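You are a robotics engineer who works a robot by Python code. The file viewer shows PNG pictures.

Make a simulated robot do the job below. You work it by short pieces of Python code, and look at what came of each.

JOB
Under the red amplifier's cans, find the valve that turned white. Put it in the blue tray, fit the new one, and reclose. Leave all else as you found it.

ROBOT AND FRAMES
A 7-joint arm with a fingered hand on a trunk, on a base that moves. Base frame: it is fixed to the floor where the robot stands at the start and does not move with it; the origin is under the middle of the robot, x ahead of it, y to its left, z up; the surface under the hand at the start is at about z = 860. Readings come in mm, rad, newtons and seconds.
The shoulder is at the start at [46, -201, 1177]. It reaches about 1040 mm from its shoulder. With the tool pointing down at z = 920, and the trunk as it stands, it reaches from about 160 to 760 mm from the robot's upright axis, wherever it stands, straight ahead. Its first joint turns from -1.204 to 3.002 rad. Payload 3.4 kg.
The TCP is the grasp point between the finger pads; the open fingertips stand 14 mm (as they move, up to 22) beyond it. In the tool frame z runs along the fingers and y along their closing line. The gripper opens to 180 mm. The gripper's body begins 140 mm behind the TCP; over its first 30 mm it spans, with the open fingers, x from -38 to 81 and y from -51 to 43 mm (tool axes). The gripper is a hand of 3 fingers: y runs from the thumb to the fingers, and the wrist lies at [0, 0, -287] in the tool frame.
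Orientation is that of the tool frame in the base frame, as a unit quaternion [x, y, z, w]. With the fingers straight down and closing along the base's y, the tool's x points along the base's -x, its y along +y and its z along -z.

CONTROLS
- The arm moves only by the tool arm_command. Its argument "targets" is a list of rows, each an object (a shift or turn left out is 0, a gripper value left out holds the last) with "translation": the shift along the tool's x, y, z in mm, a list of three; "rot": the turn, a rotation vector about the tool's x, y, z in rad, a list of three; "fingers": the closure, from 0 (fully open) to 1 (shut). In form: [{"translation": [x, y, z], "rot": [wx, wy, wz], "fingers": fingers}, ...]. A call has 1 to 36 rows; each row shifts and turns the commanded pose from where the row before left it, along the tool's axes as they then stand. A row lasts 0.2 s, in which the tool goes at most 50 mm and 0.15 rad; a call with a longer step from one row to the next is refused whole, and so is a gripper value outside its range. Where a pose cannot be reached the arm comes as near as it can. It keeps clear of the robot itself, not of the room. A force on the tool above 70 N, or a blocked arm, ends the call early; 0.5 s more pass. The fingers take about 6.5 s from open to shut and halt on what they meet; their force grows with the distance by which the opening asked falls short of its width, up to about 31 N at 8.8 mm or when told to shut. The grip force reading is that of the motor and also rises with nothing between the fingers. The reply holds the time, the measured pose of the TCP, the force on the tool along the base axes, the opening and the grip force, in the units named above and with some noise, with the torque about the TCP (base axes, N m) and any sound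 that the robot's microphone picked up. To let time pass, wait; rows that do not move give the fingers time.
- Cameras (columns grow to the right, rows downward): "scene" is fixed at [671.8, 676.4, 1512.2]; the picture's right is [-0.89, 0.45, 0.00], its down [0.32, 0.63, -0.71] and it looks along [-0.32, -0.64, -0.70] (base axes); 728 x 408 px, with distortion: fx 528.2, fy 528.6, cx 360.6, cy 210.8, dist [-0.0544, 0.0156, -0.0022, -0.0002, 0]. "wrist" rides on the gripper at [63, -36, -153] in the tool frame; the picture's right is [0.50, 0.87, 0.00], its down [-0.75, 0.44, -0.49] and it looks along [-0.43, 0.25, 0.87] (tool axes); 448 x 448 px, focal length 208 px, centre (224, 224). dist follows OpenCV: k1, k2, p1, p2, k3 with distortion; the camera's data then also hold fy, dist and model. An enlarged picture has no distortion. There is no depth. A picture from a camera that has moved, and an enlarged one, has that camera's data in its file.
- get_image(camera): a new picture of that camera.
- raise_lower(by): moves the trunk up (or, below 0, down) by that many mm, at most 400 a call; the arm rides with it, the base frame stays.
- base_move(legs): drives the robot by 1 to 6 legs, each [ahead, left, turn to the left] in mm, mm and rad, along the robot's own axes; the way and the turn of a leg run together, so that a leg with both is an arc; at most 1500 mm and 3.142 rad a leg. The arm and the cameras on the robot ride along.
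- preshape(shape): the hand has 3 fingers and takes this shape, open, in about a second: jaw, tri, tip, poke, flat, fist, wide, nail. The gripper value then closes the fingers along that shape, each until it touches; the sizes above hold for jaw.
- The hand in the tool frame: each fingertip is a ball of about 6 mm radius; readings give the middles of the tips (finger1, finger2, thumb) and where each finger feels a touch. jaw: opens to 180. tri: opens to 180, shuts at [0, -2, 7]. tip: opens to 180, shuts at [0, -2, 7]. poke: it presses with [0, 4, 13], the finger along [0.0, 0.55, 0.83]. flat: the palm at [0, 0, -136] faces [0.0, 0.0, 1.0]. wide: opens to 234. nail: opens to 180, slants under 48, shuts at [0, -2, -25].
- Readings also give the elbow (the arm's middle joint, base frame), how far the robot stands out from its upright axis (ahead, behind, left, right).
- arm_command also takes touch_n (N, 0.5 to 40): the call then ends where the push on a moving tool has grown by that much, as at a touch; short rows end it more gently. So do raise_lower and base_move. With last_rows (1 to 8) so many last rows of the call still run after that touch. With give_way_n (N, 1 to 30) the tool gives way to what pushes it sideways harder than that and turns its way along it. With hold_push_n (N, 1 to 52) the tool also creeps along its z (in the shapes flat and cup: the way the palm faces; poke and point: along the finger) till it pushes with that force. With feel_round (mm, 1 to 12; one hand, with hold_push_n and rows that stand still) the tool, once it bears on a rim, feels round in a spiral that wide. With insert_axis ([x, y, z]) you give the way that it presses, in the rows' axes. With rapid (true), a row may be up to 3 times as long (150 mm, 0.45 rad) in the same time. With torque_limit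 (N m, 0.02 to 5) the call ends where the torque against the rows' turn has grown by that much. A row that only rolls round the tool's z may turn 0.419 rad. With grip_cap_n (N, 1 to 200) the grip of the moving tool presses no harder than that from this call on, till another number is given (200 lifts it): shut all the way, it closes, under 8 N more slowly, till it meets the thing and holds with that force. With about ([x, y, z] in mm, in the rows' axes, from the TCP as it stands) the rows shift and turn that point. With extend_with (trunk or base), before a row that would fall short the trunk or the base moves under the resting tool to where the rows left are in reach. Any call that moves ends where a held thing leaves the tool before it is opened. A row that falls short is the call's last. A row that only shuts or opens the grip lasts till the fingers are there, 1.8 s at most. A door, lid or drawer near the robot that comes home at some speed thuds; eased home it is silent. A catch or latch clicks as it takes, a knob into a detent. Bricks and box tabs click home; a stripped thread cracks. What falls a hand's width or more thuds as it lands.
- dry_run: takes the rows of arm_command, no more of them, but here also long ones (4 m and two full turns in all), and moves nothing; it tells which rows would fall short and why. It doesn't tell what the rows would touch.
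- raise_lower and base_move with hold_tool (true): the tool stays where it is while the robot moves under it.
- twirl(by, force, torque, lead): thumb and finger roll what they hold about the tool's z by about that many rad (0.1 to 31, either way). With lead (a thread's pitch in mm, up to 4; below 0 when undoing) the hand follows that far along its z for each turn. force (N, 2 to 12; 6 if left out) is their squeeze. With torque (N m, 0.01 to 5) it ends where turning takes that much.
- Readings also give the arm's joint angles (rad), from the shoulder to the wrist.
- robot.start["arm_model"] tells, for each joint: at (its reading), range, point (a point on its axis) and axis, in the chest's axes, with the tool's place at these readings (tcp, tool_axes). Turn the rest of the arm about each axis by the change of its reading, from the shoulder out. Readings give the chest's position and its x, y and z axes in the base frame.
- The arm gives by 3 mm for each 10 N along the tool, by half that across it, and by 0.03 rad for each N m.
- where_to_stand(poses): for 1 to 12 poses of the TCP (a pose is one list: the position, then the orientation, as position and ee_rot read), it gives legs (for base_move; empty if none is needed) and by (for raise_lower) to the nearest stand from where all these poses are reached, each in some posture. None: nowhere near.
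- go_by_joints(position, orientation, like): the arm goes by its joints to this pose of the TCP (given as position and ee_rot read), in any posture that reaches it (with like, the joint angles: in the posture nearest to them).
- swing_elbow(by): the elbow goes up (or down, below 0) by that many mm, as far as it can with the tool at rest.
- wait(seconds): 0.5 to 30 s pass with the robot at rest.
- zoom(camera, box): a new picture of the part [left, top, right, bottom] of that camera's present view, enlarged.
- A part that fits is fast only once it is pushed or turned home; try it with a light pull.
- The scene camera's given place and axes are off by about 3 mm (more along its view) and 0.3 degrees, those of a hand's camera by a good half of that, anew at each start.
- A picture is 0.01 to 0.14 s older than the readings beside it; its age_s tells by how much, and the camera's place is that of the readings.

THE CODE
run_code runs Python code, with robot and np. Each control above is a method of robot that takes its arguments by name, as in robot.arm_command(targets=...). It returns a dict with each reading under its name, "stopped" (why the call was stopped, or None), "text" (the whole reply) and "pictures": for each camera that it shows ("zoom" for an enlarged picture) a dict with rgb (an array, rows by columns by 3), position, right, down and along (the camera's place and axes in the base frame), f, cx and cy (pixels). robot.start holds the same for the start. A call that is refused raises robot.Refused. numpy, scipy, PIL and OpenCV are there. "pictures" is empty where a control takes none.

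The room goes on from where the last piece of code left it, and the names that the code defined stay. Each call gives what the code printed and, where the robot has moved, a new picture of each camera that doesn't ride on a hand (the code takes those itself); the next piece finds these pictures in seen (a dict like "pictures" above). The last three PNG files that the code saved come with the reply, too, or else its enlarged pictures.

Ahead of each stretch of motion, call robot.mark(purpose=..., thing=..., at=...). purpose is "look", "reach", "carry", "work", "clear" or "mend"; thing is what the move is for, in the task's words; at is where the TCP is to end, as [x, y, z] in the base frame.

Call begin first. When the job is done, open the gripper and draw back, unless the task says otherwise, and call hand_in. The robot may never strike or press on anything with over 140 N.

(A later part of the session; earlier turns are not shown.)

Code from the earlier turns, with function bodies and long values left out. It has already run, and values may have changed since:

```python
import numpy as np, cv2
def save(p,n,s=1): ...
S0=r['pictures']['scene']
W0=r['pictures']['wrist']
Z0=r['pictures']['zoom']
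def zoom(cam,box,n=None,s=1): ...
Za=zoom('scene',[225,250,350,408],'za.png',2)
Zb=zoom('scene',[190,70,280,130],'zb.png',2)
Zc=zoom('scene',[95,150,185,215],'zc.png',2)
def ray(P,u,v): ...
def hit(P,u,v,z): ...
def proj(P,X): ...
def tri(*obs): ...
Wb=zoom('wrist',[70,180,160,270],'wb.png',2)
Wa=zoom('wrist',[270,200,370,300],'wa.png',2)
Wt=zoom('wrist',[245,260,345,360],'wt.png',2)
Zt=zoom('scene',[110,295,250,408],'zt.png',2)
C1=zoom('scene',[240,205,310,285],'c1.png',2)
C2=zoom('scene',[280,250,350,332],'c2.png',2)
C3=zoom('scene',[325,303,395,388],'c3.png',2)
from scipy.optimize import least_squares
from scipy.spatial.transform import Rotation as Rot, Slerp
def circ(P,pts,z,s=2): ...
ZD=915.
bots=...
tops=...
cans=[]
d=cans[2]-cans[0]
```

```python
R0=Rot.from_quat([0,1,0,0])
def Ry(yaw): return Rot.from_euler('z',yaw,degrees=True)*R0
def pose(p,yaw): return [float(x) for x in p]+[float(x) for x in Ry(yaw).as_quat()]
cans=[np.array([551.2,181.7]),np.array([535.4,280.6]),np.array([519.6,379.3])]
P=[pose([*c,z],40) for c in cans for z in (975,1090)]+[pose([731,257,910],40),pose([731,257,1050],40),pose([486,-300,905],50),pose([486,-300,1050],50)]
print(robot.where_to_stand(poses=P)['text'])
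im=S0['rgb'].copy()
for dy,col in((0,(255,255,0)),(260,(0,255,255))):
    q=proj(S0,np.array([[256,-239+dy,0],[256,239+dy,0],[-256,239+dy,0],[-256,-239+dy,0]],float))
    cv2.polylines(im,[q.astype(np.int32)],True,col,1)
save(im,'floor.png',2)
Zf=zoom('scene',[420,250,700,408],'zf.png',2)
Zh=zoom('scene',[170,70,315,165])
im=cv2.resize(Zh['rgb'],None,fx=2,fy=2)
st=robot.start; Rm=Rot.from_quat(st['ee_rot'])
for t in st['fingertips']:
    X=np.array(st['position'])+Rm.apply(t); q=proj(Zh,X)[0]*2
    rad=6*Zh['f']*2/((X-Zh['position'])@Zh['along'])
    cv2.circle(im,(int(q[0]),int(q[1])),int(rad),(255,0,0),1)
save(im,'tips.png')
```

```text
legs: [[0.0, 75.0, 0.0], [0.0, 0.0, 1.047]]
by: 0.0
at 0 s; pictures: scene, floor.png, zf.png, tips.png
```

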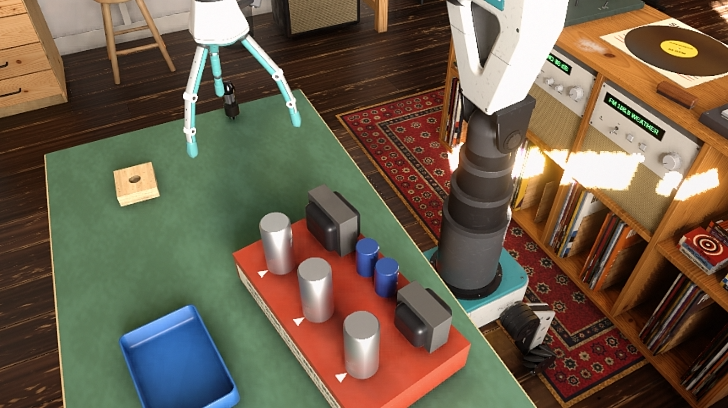

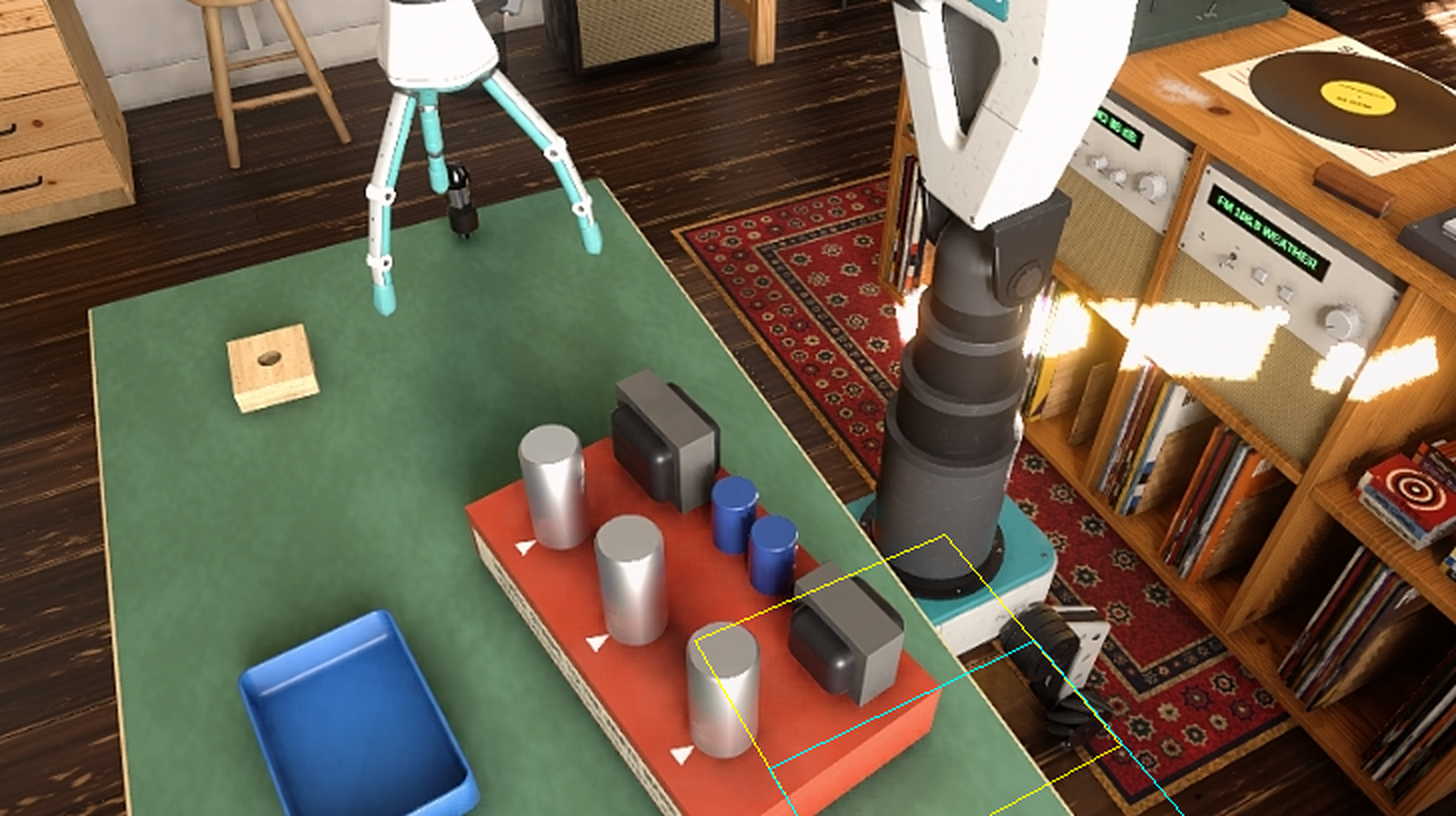

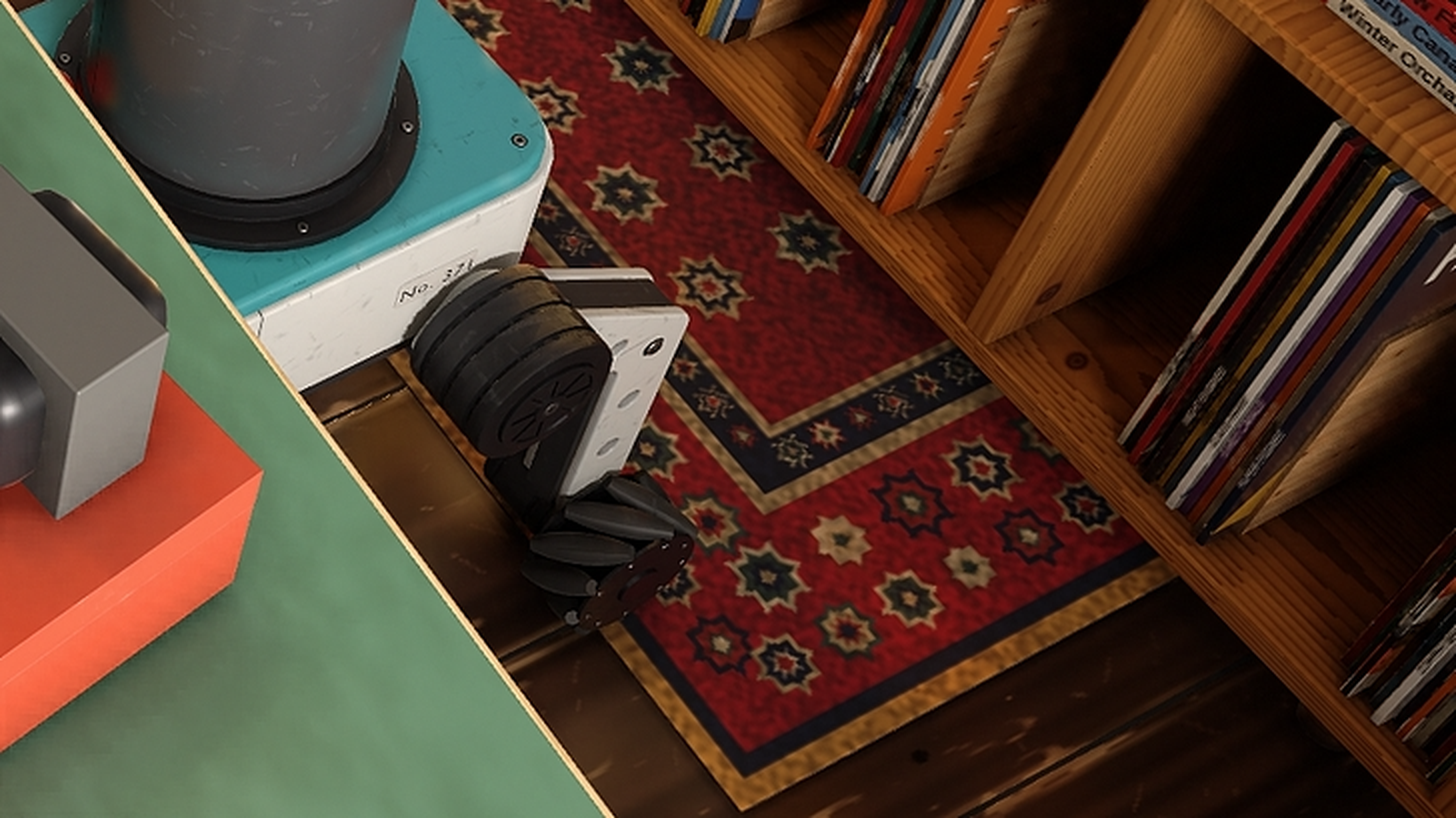

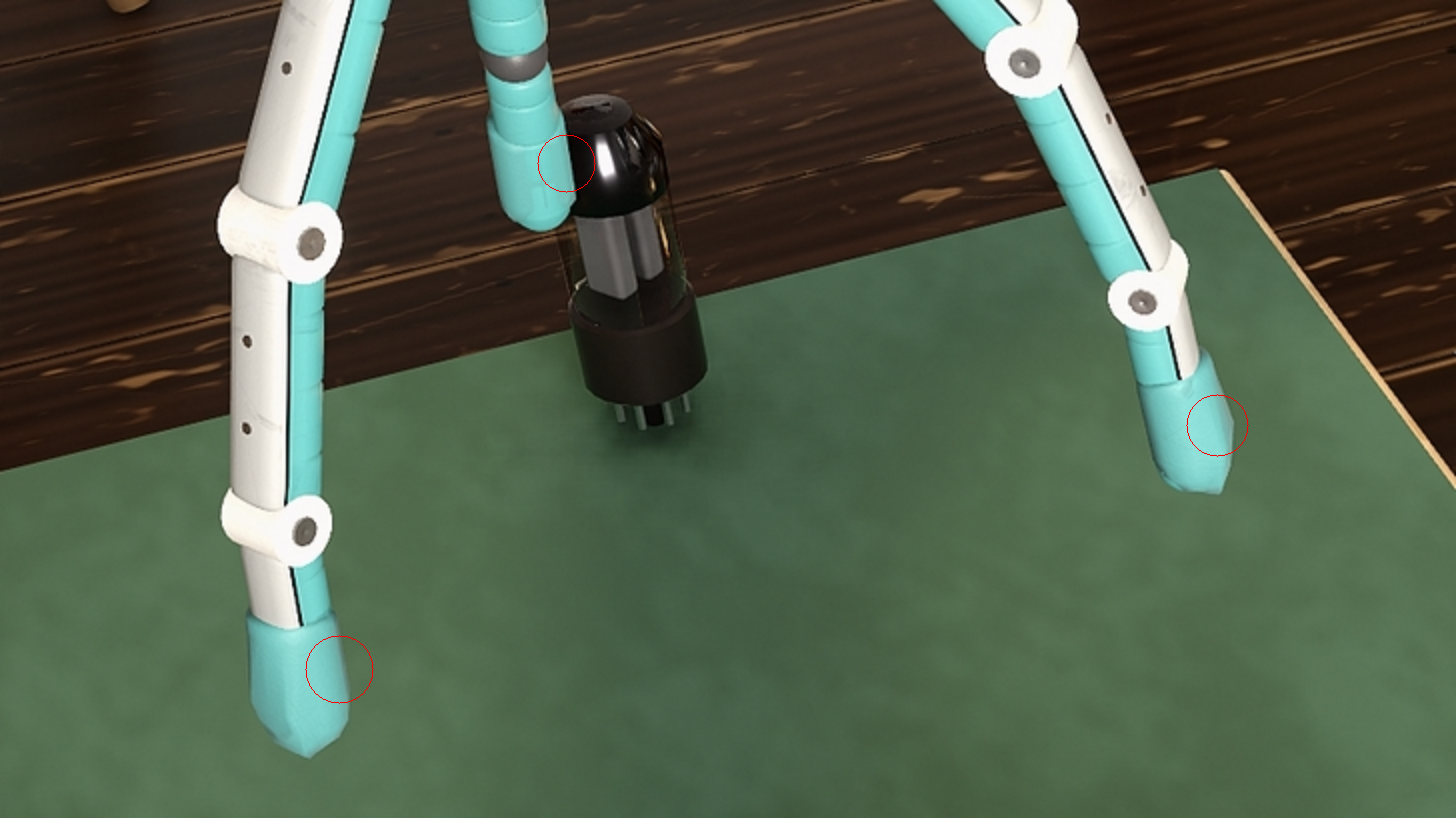

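```python
AM=robot.start['arm_model']
def fk(q,cp,ca):
    p=np.array(AM['tcp']);Rm=np.array(AM['tool_axes']).T; el=np.array(AM['point'][3])
    for i in range(6,-1,-1):
        a=np.array(AM['axis'][i]);a=a/np.linalg.norm(a);o=np.array(AM['point'][i])
        M=Rot.from_rotvec(a*(q[i]-AM['at'][i])).as_matrix(); p=o+M@(p-o); Rm=M@Rm
        if i<3: el=o+M@(el-o)
    C=np.array(ca).T
    return np.array(cp)+C@p,C@Rm,np.array(cp)+C@el
def ik(p,Rt,q0,cp,ca):
    lo,hi=np.array(AM['range']).T
    def f(q):
        a,b,_=fk(q,cp,ca); return np.r_[a-p,300*(Rot.from_matrix(b)*Rt.inv()).as_rotvec(),1.*(q-q0)]
    s=least_squares(f,np.clip(q0,lo+1e-3,hi-1e-3),bounds=(lo,hi)); return s.x,np.linalg.norm(s.fun[:6])
q0=np.array(st['joint angles'])
for sh in ([0,0,0],[20,225,0],[0,300,0]):
    cp=np.array(st['chest position'])+sh; print(sh)
    for p,y in [([*cans[0],975],40),([*cans[2],975],40),([*cans[2],1100],40),([731,257,915],40),([731,257,1000],40),([700,257,1080],40),([486,-300,915],50),([486,-300,1000],50),([*cans[1],980],160)]:
        q,e=ik(np.array(p,float),Ry(y),q0,cp,st['chest axes']); print(p,y,q,round(e,1),fk(q,cp,st['chest axes'])[2])
ims=[]
for t in st['fingertips']:
    X=np.array(st['position'])+Rot.from_quat(st['ee_rot']).apply(t); u,v=proj(W0,X)[0]
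    Z=zoom('wrist',[int(u-38),int(v-38),int(u+38),int(v+38)]); im=Z['rgb'].copy(); q=proj(Z,X)[0]
    rad=6*Z['f']/((X-Z['position'])@Z['along']); cv2.circle(im,(int(q[0]),int(q[1])),int(rad),(255,0,0),1); ims.append(im)
save(np.hstack(ims),'wtips.png')
```

```text
[0, 0, 0]
[np.float64(551.2), np.float64(181.7), 975] 40 [ 1.63 -0.07 -1.25  1.06 -1.76  1.83  1.98] 0.0 [ 427.98 -141.85 1175.31]
[np.float64(519.6), np.float64(379.3), 975] 40 [ 1.84 -0.4  -1.63  0.74 -1.35  1.5   2.01] 47.9 [ 382.43  -20.37 1237.83]
[np.float64(519.6), np.float64(379.3), 1100] 40 [ 2.1  -0.4  -1.72  0.67 -1.05  1.56  1.95] 57.5 [ 357.31  -20.64 1318.44]
[731, 257, 915] 40 [ 1.73 -0.4  -1.97  0.2  -1.12  1.42  1.45] 61.2 [ 388.91  -22.66 1189.06]
[731, 257, 1000] 40 [ 1.88 -0.4  -2.23  0.21 -0.78  1.48  1.44] 65.7 [ 386.42  -26.58 1233.56]
[700, 257, 1080] 40 [ 2.01 -0.4  -2.22  0.23 -0.72  1.59  1.46] 58.7 [ 376.18  -26.37 1276.8 ]
[486, -300, 915] 50 [ 1.36  1.14 -1.13  1.82 -1.65  1.77  1.35] 0.0 [ 228.72 -538.12 1135.71]
[486, -300, 1000] 50 [ 1.47  1.09 -1.03  1.78 -1.58  1.95  1.36] 0.0 [ 246.87 -529.51 1155.07]
[np.float64(535.4), np.float64(280.6), 980] 160 [ 1.7  -0.34 -1.3   0.74 -1.74  1.77 -0.15] 0.0 [ 397.57  -41.77 1200.51]
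[20, 225, 0]
[np.float64(551.2), np.float64(181.7), 975] 40 [ 1.53  0.49 -1.17  1.59 -1.68  1.92  1.94] 0.0 [ 419.31 -128.51 1144.98]
[np.float64(519.6), np.float64(379.3), 975] 40 [ 1.59  0.03 -1.24  1.33 -1.72  1.87  2.14] 0.0 [ 451.62   43.89 1160.84]
[np.float64(519.6), np.float64(379.3), 1100] 40 [ 1.78 -0.02 -1.15  1.19 -1.61  2.01  2.11] 0.0 [ 445.52   63.64 1238.11]
[731, 257, 915] 40 [ 1.6   0.05 -1.27  0.64 -1.84  1.7   1.44] 0.0 [ 452.04   37.3  1164.83]
[731, 257, 1000] 40 [ 1.73  0.01 -1.24  0.57 -1.81  1.8   1.41] 0.0 [ 449.89   49.74 1213.15]
[700, 257, 1080] 40 [ 1.82  0.05 -1.21  0.66 -1.76  1.92  1.48] 0.0 [ 445.21   36.1  1250.12]
[486, -300, 915] 50 [ 1.39  1.47 -1.21  1.54 -1.6   1.66  0.76] 0.0 [ 135.01 -355.16 1169.76]
[486, -300, 1000] 50 [ 1.51  1.43 -1.11  1.5  -1.62  1.89  0.75] 0.0 [ 150.13 -352.18 1178.71]
[np.float64(535.4), np.float64(280.6), 980] 160 [ 1.59  0.27 -1.24  1.5  -1.66  1.88 -0.02] 0.0 [ 445.17  -48.58 1163.26]
[0, 300, 0]
[np.float64(551.2), np.float64(181.7), 975] 40 [ 1.52  0.63 -1.15  1.59 -1.68  1.92  1.78] 0.0 [ 372.59 -104.41 1145.58]
[np.float64(519.6), np.float64(379.3), 975] 40 [ 1.57  0.2  -1.22  1.44 -1.71  1.89  2.07] 0.0 [ 428.74   51.5  1154.16]
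[np.float64(519.6), np.float64(379.3), 1100] 40 [ 1.78  0.16 -1.17  1.3  -1.56  2.01  2.05] 0.0 [ 426.53   69.39 1236.72]
[731, 257, 915] 40 [ 1.6   0.16 -1.27  0.65 -1.84  1.7   1.34] 0.0 [ 430.87   67.38 1164.21]
[731, 257, 1000] 40 [ 1.72  0.13 -1.24  0.58 -1.82  1.81  1.3 ] 0.0 [ 430.31   79.86 1211.92]
[700, 257, 1080] 40 [ 1.81  0.17 -1.22  0.68 -1.77  1.93  1.38] 0.0 [ 424.15   64.37 1247.93]
[486, -300, 915] 50 [ 1.4   1.43 -1.19  1.27 -1.64  1.68  0.54] 0.0 [ 131.78 -276.67 1166.4 ]
[486, -300, 1000] 50 [ 1.55  1.39 -1.12  1.23 -1.71  1.89  0.52] 0.0 [ 146.71 -273.09 1179.99]
[np.float64(535.4), np.float64(280.6), 980] 160 [ 1.58  0.43 -1.22  1.55 -1.65  1.89 -0.14] 0.0 [ 407.88  -34.65 1159.21]
at 0 s; pictures: wtips.png
```

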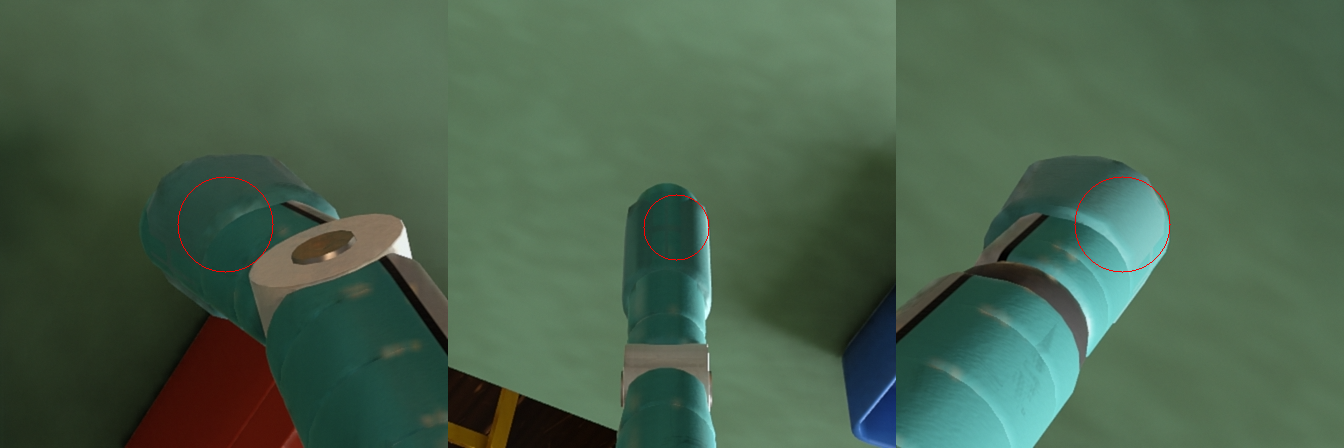

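```python
print(robot.dry_run(targets=[{'translation':[0,0,-80]}])['text'])
robot.mark(purpose='reach',thing='first can',at=[546,180,1031])
r=robot.base_move(legs=[[22,227,0]]); print(r['text'])
W1=robot.get_image(camera='wrist')['pictures']['wrist']; save(W1,'w1.png',2)
```

```text
every row is in reach
fingertips at the last pose, as now bent (base frame): [[438.0, 2.0, 1101.0], [604.0, 2.0, 1102.0], [521.0, -142.0, 1102.0]]
time_s: 2.2
position: [544.6, 186.5, 1028.9]
ee_rot: [-0.001, 1.0, -0.002, 0.0]
contact_force: [0.2, 0.4, 0.5]
torque: [0.0, -0.01, 0.01]
finger_gap: 180.1
grip_force: 0.1
shape: jaw
fingertips: [[83.3, 48.6, 7.8], [-82.9, 48.0, 7.6], [0.2, -95.3, 7.4]]
joint angles: [1.59, 0.483, -1.094, 1.618, -1.621, 2.011, 2.679]
elbow: [424.1, -124.2, 1167.8]
trunk travel left (down, up): [-284.0, 258.0]
robot x, y, heading: [19.7, 231.0, 0.004]
stands out: [636.0, 257.0, 247.0, 430.0]
chest position: [57.6, 237.4, 1178.7]
chest axes: [[0.9955, 0.0013, -0.0947], [-0.0019, 1.0, -0.006], [0.0947, 0.0062, 0.9955]]
at 2 s; pictures: scene, w1.png
```

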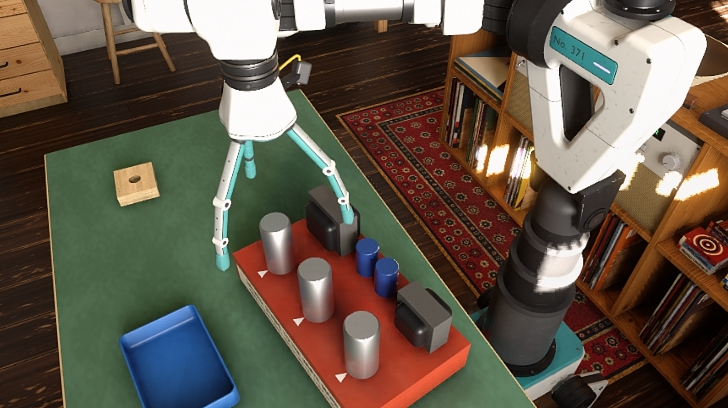

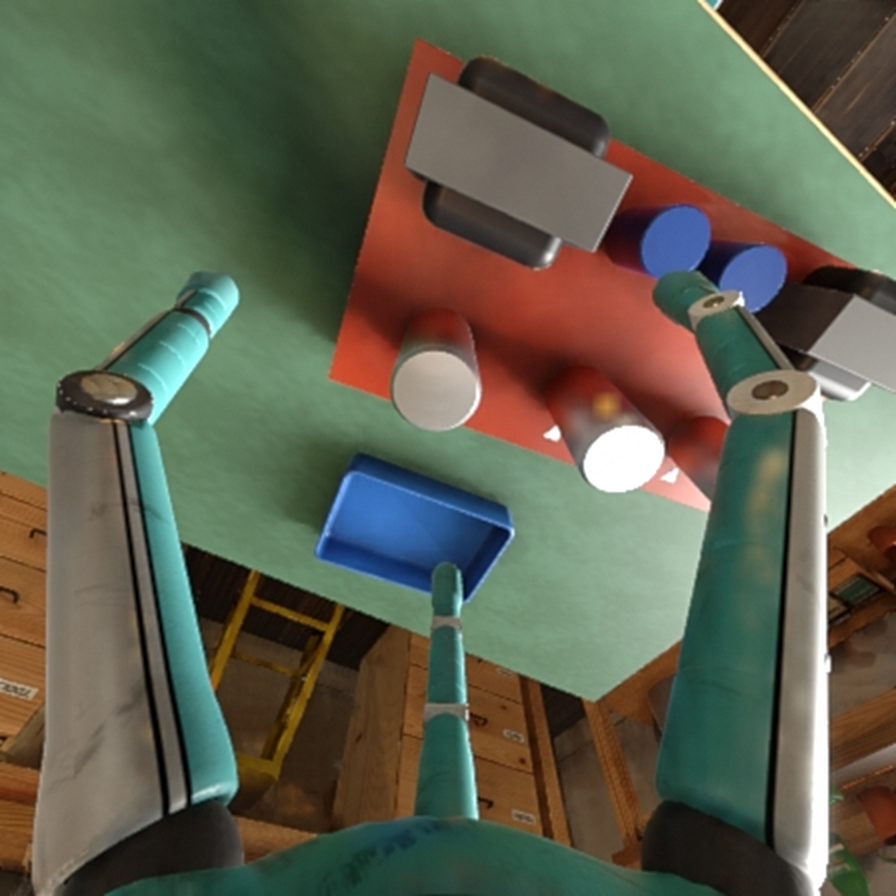

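```python
last=r
W1a=zoom('wrist',[155,135,255,235],'a.png',2)
W1b=zoom('wrist',[260,170,360,270],'b.png',2)
W1c=zoom('wrist',[190,10,330,150],'c.png',2)
Zh1=zoom('scene',[205,150,365,280])
st1=robot.get_image(camera='scene'); print(st1['text'])
for Z in (W1,W1a,W1b,W1c): print(Z['position'],Z['along'])
```

```text
taken
[ 482.5  151.1 1181.2] [ 0.43  0.24 -0.87]
[ 482.5  151.1 1181.2] [ 0.43  0.24 -0.87]
[ 482.5  151.1 1181.2] [ 0.43  0.24 -0.87]
[ 482.5  151.1 1181.2] [ 0.43  0.24 -0.87]
at 2 s; pictures: a.png, b.png, c.png
```

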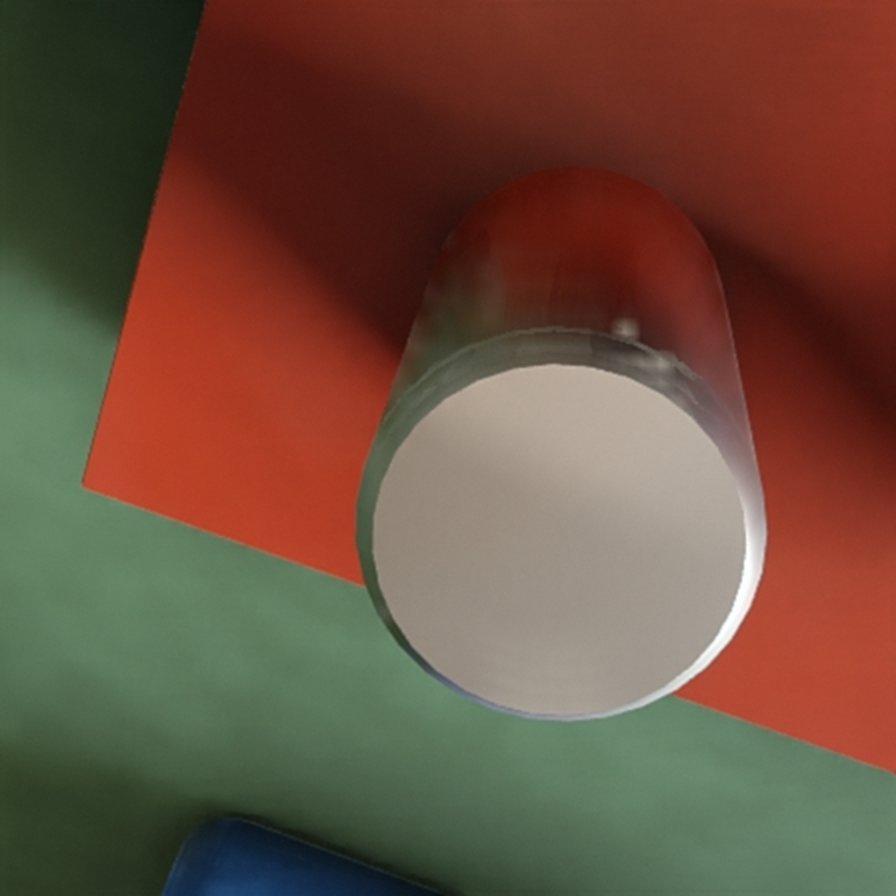

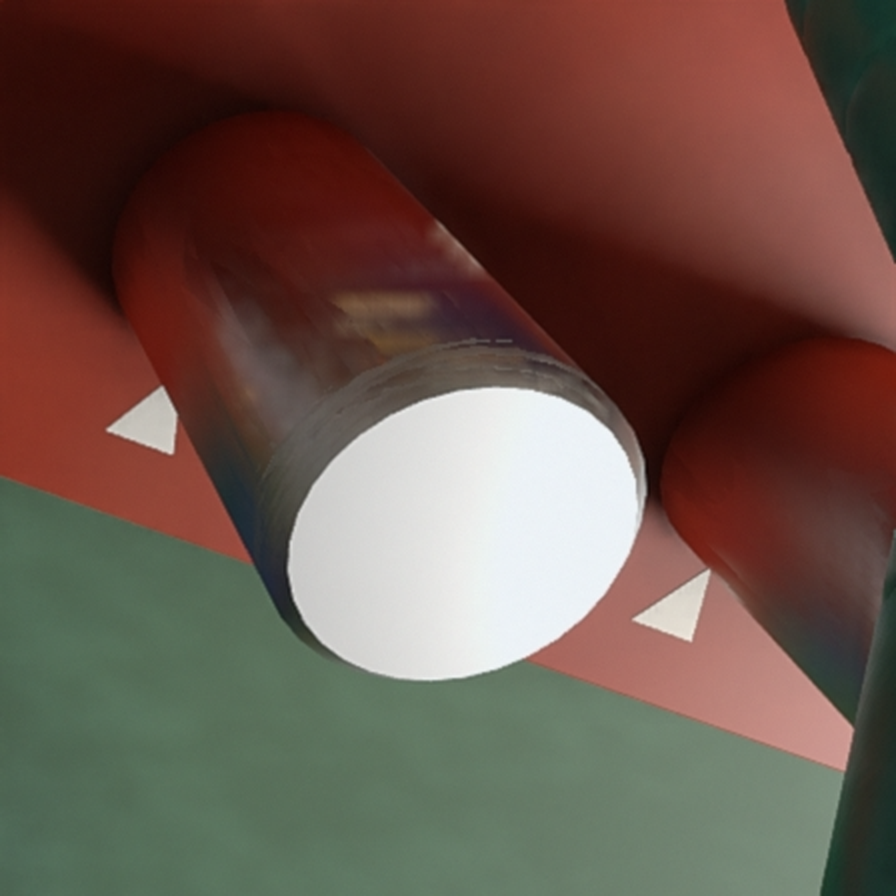

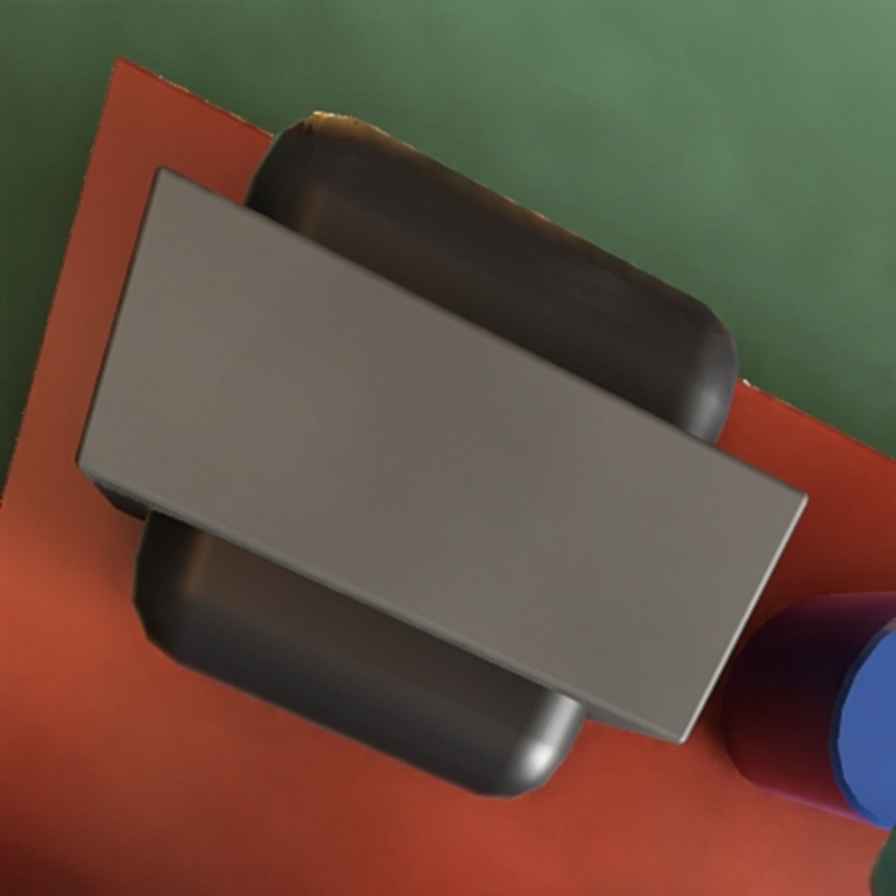

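```python
def iss(P): return abs(P['position'][2]-1512.2)<.01
CAL=np.zeros(12)
def cal(P,c=None):
    c=CAL if c is None else c
    c=c[:6] if iss(P) else c[6:12]
    M=np.array([P['right'],P['down'],P['along']]).T
    M2=M@Rot.from_rotvec(c[3:]/1000).as_matrix()
    Q=dict(P); Q['position']=P['position']+M@c[:3]; Q['right'],Q['down'],Q['along']=M2.T; return Q
def cen(P,pts,z):
    c=circ(P,pts,z); return tuple(proj(P,[c[0],c[1],z])[0]*2)
t1=[(373,540),(560,364),(745,535),(562,714),(427,415),(693,415)]
t2=[(288,572),(500,387),(639,490),(430,680),(350,443),(590,612)]
print(circ(W1a,t1,1002),circ(W1b,t2,1002))
OBS={'corner':[(C1,292,495),(Wa,192,600),(W1a,83,486)],
'm1a':[(C1,548,682),(Wa,481,629)],'m1b':[(C1,591,739),(Wa,535,647)],
'm2a':[(C2,509,691),(W1b,106,430)],'m2b':[(C2,557,756),(W1b,173,455)],
'm3a':[(C3,488,693),(W1b,631,620)],'m3b':[(C3,542,767),(W1b,692,642)],
'top1':[(C1,*cen(C1,tops[0],1002)),(W1a,*cen(W1a,t1,1002))],
'top2':[(C2,*cen(C2,tops[1],1002)),(W1b,*cen(W1b,t2,1002))],
'tr':[(C1,1392,198),(W1c,681,741)],
'b0':[(Zc,985,577),(Wb,732,367)],'b1':[(Zc,944,468),(Wb,687,424)],'b2':[(Zc,440,600),(Wb,541,703)],'b3':[(Zc,873,150),(Wb,210,178)]}
LEV=[['corner','m1a','m1b','m2a','m2b','m3a','m3b'],['top1','top2'],['b1','b2','b3']]
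KNOWN=[]
for t,uv in zip(st['fingertips'],[(1195,462),(541,200),(303,718)][:1]+[(303,718),(541,200)]):
    KNOWN.append((Zh,np.array(st['position'])+Rot.from_quat(st['ee_rot']).apply(np.array(t)+[0,0,1.5]),uv,2.0))
FIX=[]
def bundle():
    names=list(OBS); X0=np.array([tri(*[(P,u/2,v/2) for P,u,v in OBS[n]])[0] for n in names])
    def f(x):
        c=x[:12];X=dict(zip(names,x[12:].reshape(-1,3)));res=list(c/np.array([3,3,5,5,5,5,1.7,1.7,2.5,3,3,3]))
        for n in names:
            for P,u,v in OBS[n]:
                Q=cal(P,c); d=(X[n]-Q['position'])@Q['along']
                res+=list((proj(Q,X[n])[0]-[u/2,v/2])*d/Q['f']/(.25 if iss(P) else .4))
        for P,Y,uv,s in KNOWN:
            Q=cal(P,c); d=(Y-Q['position'])@Q['along']; res+=list((proj(Q,Y)[0]-np.array(uv)/2)*d/Q['f']/s)
        for L in LEV:
            z=np.array([X[n][2] for n in L]); res+=list((z-z.mean())/.15)
        for n,i,val,s in FIX: res.append((X[n][i]-val)/s)
        return res
    s=least_squares(f,np.r_[np.zeros(12),X0.ravel()]); sd=np.sqrt(np.diag(np.linalg.inv(s.jac.T@s.jac)))
    print('cost',s.cost,s.x[:12])
    for n,X,e in zip(names,s.x[12:].reshape(-1,3),sd[12:].reshape(-1,3)): print(n,X,e)
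    return s.x[:12],dict(zip(names,s.x[12:].reshape(-1,3)))
CAL,PTS=bundle()
```

```text
[547.38 181.37  19.16   0.11] [531.98 281.27  19.27   0.07]
cost 6.091281630194088 [ 4.97 -0.43  3.09  6.18 -1.35  3.15 -0.25 -0.24 -1.28  1.74  1.97  0.21]
corner [603.66 129.05 919.44] [1.06 1.58 1.5 ]
m1a [582.03 179.61 919.54] [1.08 1.58 1.51]
m1b [580.11 191.88 919.5 ] [1.09 1.58 1.51]
m2a [566.57 278.32 919.5 ] [1.1  1.52 1.51]
m2b [564.73 290.57 919.48] [1.1  1.52 1.51]
m3a [551.27 376.98 919.48] [1.15 1.53 1.52]
m3b [549.45 389.27 919.47] [1.15 1.53 1.52]
top1 [ 545.53  180.38 1005.35] [1.01 1.47 1.39]
top2 [ 530.23  279.14 1005.33] [1.04 1.46 1.39]
tr [462.65 209.97 989.2 ] [1.05 1.47 1.44]
b0 [ 675.2  -120.98  860.77] [1.14 1.75 1.68]
b1 [ 675.31 -121.47  881.77] [1.12 1.72 1.64]
b2 [ 744.46 -125.48  881.76] [1.16 1.76 1.64]
b3 [ 670.04 -200.39  881.78] [1.14 1.82 1.65]
at 2 s; pictures: none, as the robot has not moved
```

```python
cans=[np.array([545.6,180.4]),np.array([530.2,279.1]),np.array([514.8,377.9])]
ZD=919.5; ZT=860.3
def show(r):
    global last; last=r
    skip=('trunk travel','robot x','stands out','chest','elbow','shape')
    print(' | '.join(l for l in r['text'].split('\n') if not l.startswith(skip))); return r
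def cur(): return np.array(last['position']),Rot.from_quat(last['ee_rot'])
def yawof(Rm): return (Rm*R0.inv()).as_euler('zyx',degrees=True)
def torows(ps,Rs,fs=None):
    p,Rm=cur(); rows=[]
    for i,(p2,R2) in enumerate(zip(ps,Rs)):
        row={'translation':[float(x) for x in Rm.inv().apply(p2-p)],'rot':[float(x) for x in (Rm.inv()*R2).as_rotvec()]}
        f=fs[i] if isinstance(fs,(list,np.ndarray)) else fs
        if f is not None: row['fingers']=float(f)
        rows.append(row); p,Rm=p2,R2
    return rows
def path(wps,yaw,n=None,f=None,rad=30,step=32,turn=(0,1),warp=1,tilt=None):
    p,Rm=cur(); W=[p]+[np.array(w,float) for w in wps]; pts=[W[0]]
    for i in range(1,len(W)-1):
        a,b,c=W[i-1],W[i],W[i+1]; la,lc=np.linalg.norm(a-b),np.linalg.norm(c-b)
        A=b+(a-b)/la*min(rad,la*(.5 if i>1 else .95)); C=b+(c-b)/lc*min(rad,lc*(.5 if i<len(W)-2 else .95))
        pts+=[(1-t)**2*A+2*t*(1-t)*b+t*t*C for t in np.linspace(0,1,12)]
    pts=np.array(pts+[W[-1]]); L=np.r_[0,np.cumsum(np.linalg.norm(np.diff(pts,axis=0),axis=1))]
    y0=yawof(Rm)[0]; y0=y0+360*round((YAW[0]-y0)/360); dy=yaw-y0
    if n is None: n=int(max(3,np.ceil(L[-1]/step*1.35),np.ceil(abs(np.radians(dy))/.135*1.35/(turn[1]-turn[0]))))
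    t=(np.arange(n)+.5)/n; v=np.minimum(1,np.minimum(t,1-t)/.25); s=(np.cumsum(v)/v.sum())**warp
    ps=np.array([np.interp(s*L[-1],L,pts[:,k]) for k in range(3)]).T
    e=(Rm*Ry(y0).inv()).as_rotvec(); u=np.clip((s-turn[0])/(turn[1]-turn[0]),0,1)
    tl=np.zeros(3) if tilt is None else np.array(tilt)
    Rs=[Rot.from_rotvec(e*(1-k)+tl*k)*Ry(y0+dy*k) for k in u]
    return torows(ps,Rs,f)
YAW=[0.]
def go(wps,yaw,kw={},**k):
    rows=path(wps,yaw,**k); d=robot.dry_run(targets=rows)['text']
    if not d.startswith('every row'): print('DRY',d); raise Exception('reach')
    r=show(robot.arm_command(targets=rows,**kw)); YAW[0]=yaw; return r
def cmd(rows,**kw): return show(robot.arm_command(targets=rows,**kw))
def tipc(r=None):
    r=r or last; T=np.array(r['fingertips']); X=T[:,:2]; A=np.c_[2*X,np.ones(3)]; c=np.linalg.solve(A,(X**2).sum(1))
    ct=np.array([c[0],c[1],T[:,2].mean()]); return ct,np.sqrt(c[2]+c[0]**2+c[1]**2),np.array(r['position'])+Rot.from_quat(r['ee_rot']).apply(ct)
def G(g): return 1-g/180
robot.mark(purpose='reach',thing='first can',at=[545.6,180.4,984])
go([[*cans[0],1005],[*cans[0],984]],3,n=19,f=G(62),warp=1.8)
print(tipc())
a=zoom('scene',[230,180,330,290],'a.png',2); b=zoom('wrist',[154,140,294,280],'b.png',2)
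```

```text
time_s: 9.1 | position: [543.7, 180.0, 982.2] | ee_rot: [-0.023, 1.0, 0.0, 0.0] | contact_force: [0.1, 0.4, 0.3] | torque: [0.02, -0.01, 0.0] | finger_gap: 61.8 | grip_force: 0.0 | fingertips: [[31.5, 19.5, 7.0], [-31.9, 19.2, 6.8], [-0.3, -37.0, 7.0]] | joint angles: [1.756, 0.581, -1.449, 1.669, -1.477, 1.728, 2.625] | joints allow a turn about the tool's z of: [0.349, -5.585]
(array([-0.11,  0.09,  6.93]), np.float64(37.091945618651984), array([543.8 , 180.1 , 975.27]))
at 9 s; pictures: scene, a.png, b.png
```

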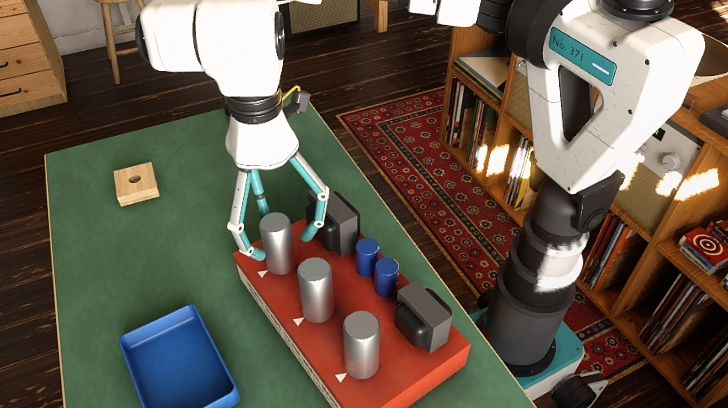

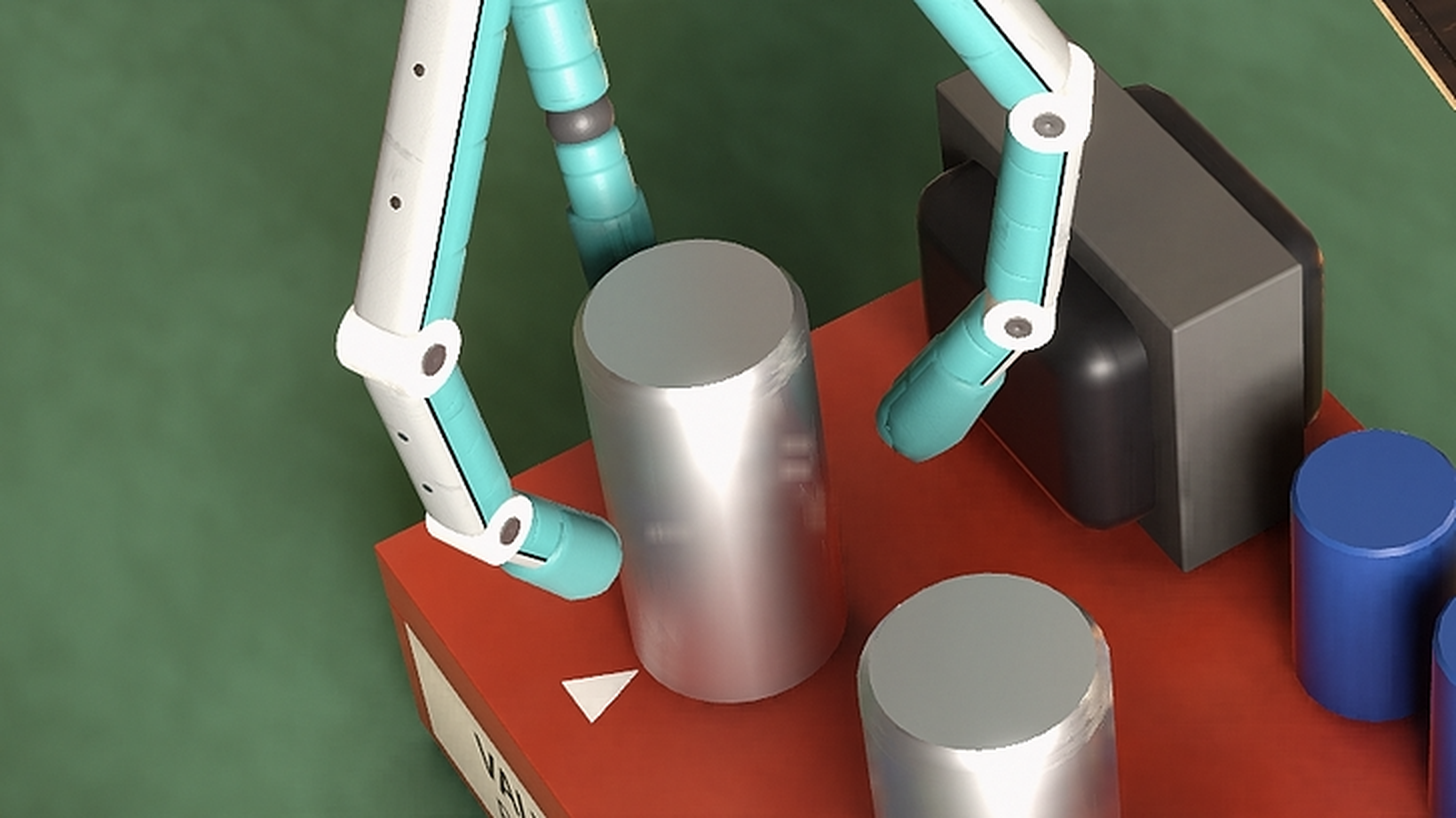

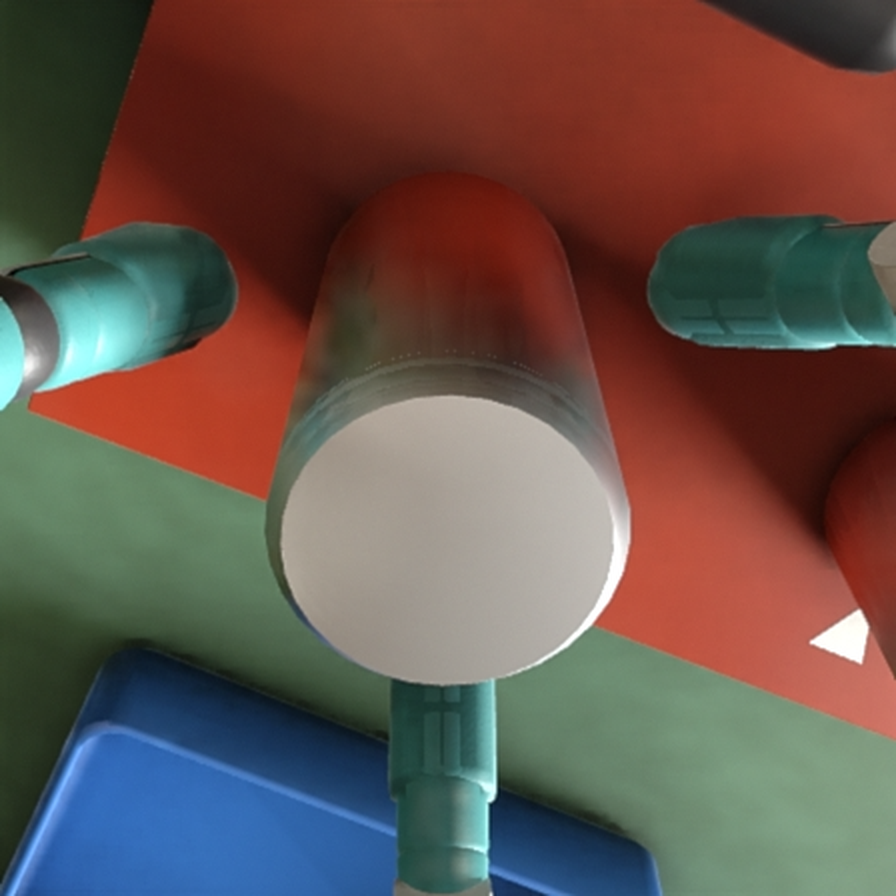

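```python
W2=b
t=[(281,540),(447,395),(613,535),(447,684),(330,438),(565,438)]
print(circ(cal(W2),t,1005.3))
OBS['top1'].append((W2,*cen(W2,t,1005))); OBS['corner'].append((W2,28,409)); OBS['m2a'].append((W2,809,642)); OBS['m2b'].append((W2,863,664))
FIX=[('b0',2,860,1.)]
CAL,PTS=bundle()
print(robot.dry_run(targets=[{'translation':[0,0,0]}])['text'])
print([np.array(last['position'])+cur()[1].apply(t) for t in last['fingertips']])
print(W2['position']-cur()[1].apply([63,-36,-153]), W0['position']-Rot.from_quat(st['ee_rot']).apply([63,-36,-153]),st['position'])
```

```text
[545.97 180.35  18.99   0.03]
cost 7.191994352352657 [ 4.65 -0.59  3.11  5.68 -1.01  3.06 -0.14 -0.53 -0.73  1.24  1.65  0.26]
corner [603.74 128.97 919.08] [1.02 1.37 0.94]
m1a [582.12 179.55 919.18] [1.05 1.4  0.95]
m1b [580.2  191.82 919.13] [1.05 1.4  0.95]
m2a [566.67 278.31 919.16] [1.04 1.36 0.96]
m2b [564.85 290.61 919.15] [1.05 1.36 0.96]
m3a [551.37 376.93 919.12] [1.09 1.4  0.97]
m3b [549.55 389.22 919.1 ] [1.1  1.41 0.97]
top1 [ 545.64  180.36 1005.07] [0.97 1.31 0.97]
top2 [ 530.3   279.06 1005.03] [1.   1.33 0.98]
tr [462.75 209.98 988.94] [1.   1.33 1.09]
b0 [ 675.27 -120.92  860.32] [1.12 1.47 0.85]
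b1 [ 675.37 -121.39  881.37] [1.1  1.46 0.93]
b2 [ 744.52 -125.41  881.36] [1.14 1.52 0.93]
b3 [ 670.08 -200.27  881.38] [1.12 1.53 0.93]
every row is in reach
fingertips at the last pose, as now bent (base frame): [[511.0, 196.0, 976.0], [575.0, 200.0, 976.0], [546.0, 142.0, 976.0]]
[array([511.34, 198.03, 975.2 ]), array([574.68, 200.65, 975.4 ]), array([545.7 , 143.05, 975.2 ])]
[544.08 178.86 983.2 ] [ 523.5   -47.31 1029.03] [523.9, -45.5, 1031.0]
at 9 s; pictures: scene
```

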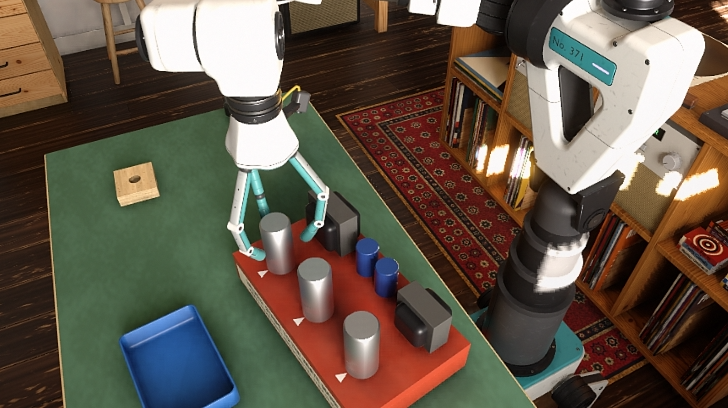

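```python
th=np.arcsin(.4936); c30=np.sqrt(3)/2
CT=np.array([[.5,c30,0],[-c30*np.cos(th),.5*np.cos(th),-np.sin(th)],[-c30*np.sin(th),.5*np.sin(th),np.cos(th)]]).T
CP=np.array([63,-36.37,-153])
def toolof(P):
    Rm=Rot.from_matrix(np.array([P['right'],P['down'],P['along']]).T@CT.T); return P['position']-Rm.apply(CP),Rm
def cur():
    return toolof(robot.get_image(camera='wrist')['pictures']['wrist'])
def where():
    p,Rm=cur(); ct,rr,_=tipc(); print('TCP',p,'ypr',yawof(Rm),'tips c',ct,round(rr,2),p+Rm.apply(ct)); return p
where()
rows=path([[*cans[0],983]],3,n=3,f=G(46))+[{'fingers':1.0}]
cmd(rows,grip_cap_n=25); where()
```

```text
TCP [543.97 179.07 983.12] ypr [ 2.74  0.01 -0.1 ] tips c [-0.11  0.09  6.93] 37.09 [544.07 179.15 976.19]
time_s: 10.6 | position: [545.4, 180.7, 983.3] | ee_rot: [-0.028, 1.0, 0.0, 0.0] | contact_force: [-0.2, -1.0, 0.6] | torque: [-0.01, 0.02, -0.01] | finger_gap: 41.1 | grip_force: 25.1 | fingertips: [[22.7, 12.8, 5.8], [-21.2, 12.6, 5.9], [-0.6, -22.5, 5.0]] | touch: [[19.8, 10.9, 6.3], [-17.9, 10.6, 6.1], [-0.1, -19.7, 5.1]] | joint angles: [1.758, 0.574, -1.449, 1.658, -1.477, 1.73, 2.613] | joints allow a turn about the tool's z of: [0.349, -5.585] | heard: pop
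TCP [545.3  180.79 983.7 ] ypr [ 3.2   0.1  -0.13] tips c [0.8  1.92 5.57] 24.46 [544.38 182.64 978.13]
at 11 s; pictures: scene
```

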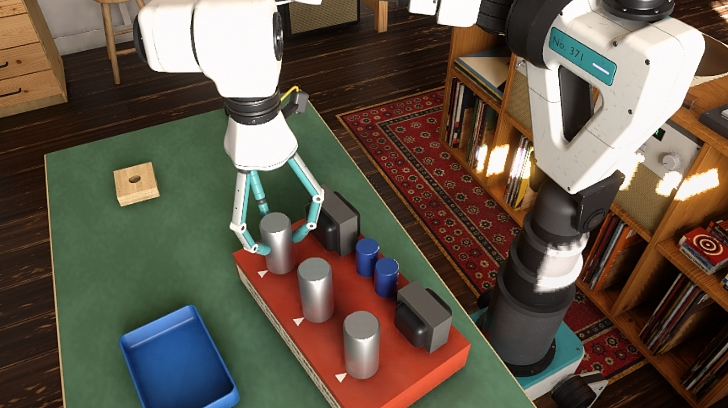

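```python
a=zoom('scene',[240,205,310,285],'a.png',2); b=zoom('wrist',[154,140,294,280],'b.png',2)
```

```text
at 11 s; pictures: a.png, b.png
```

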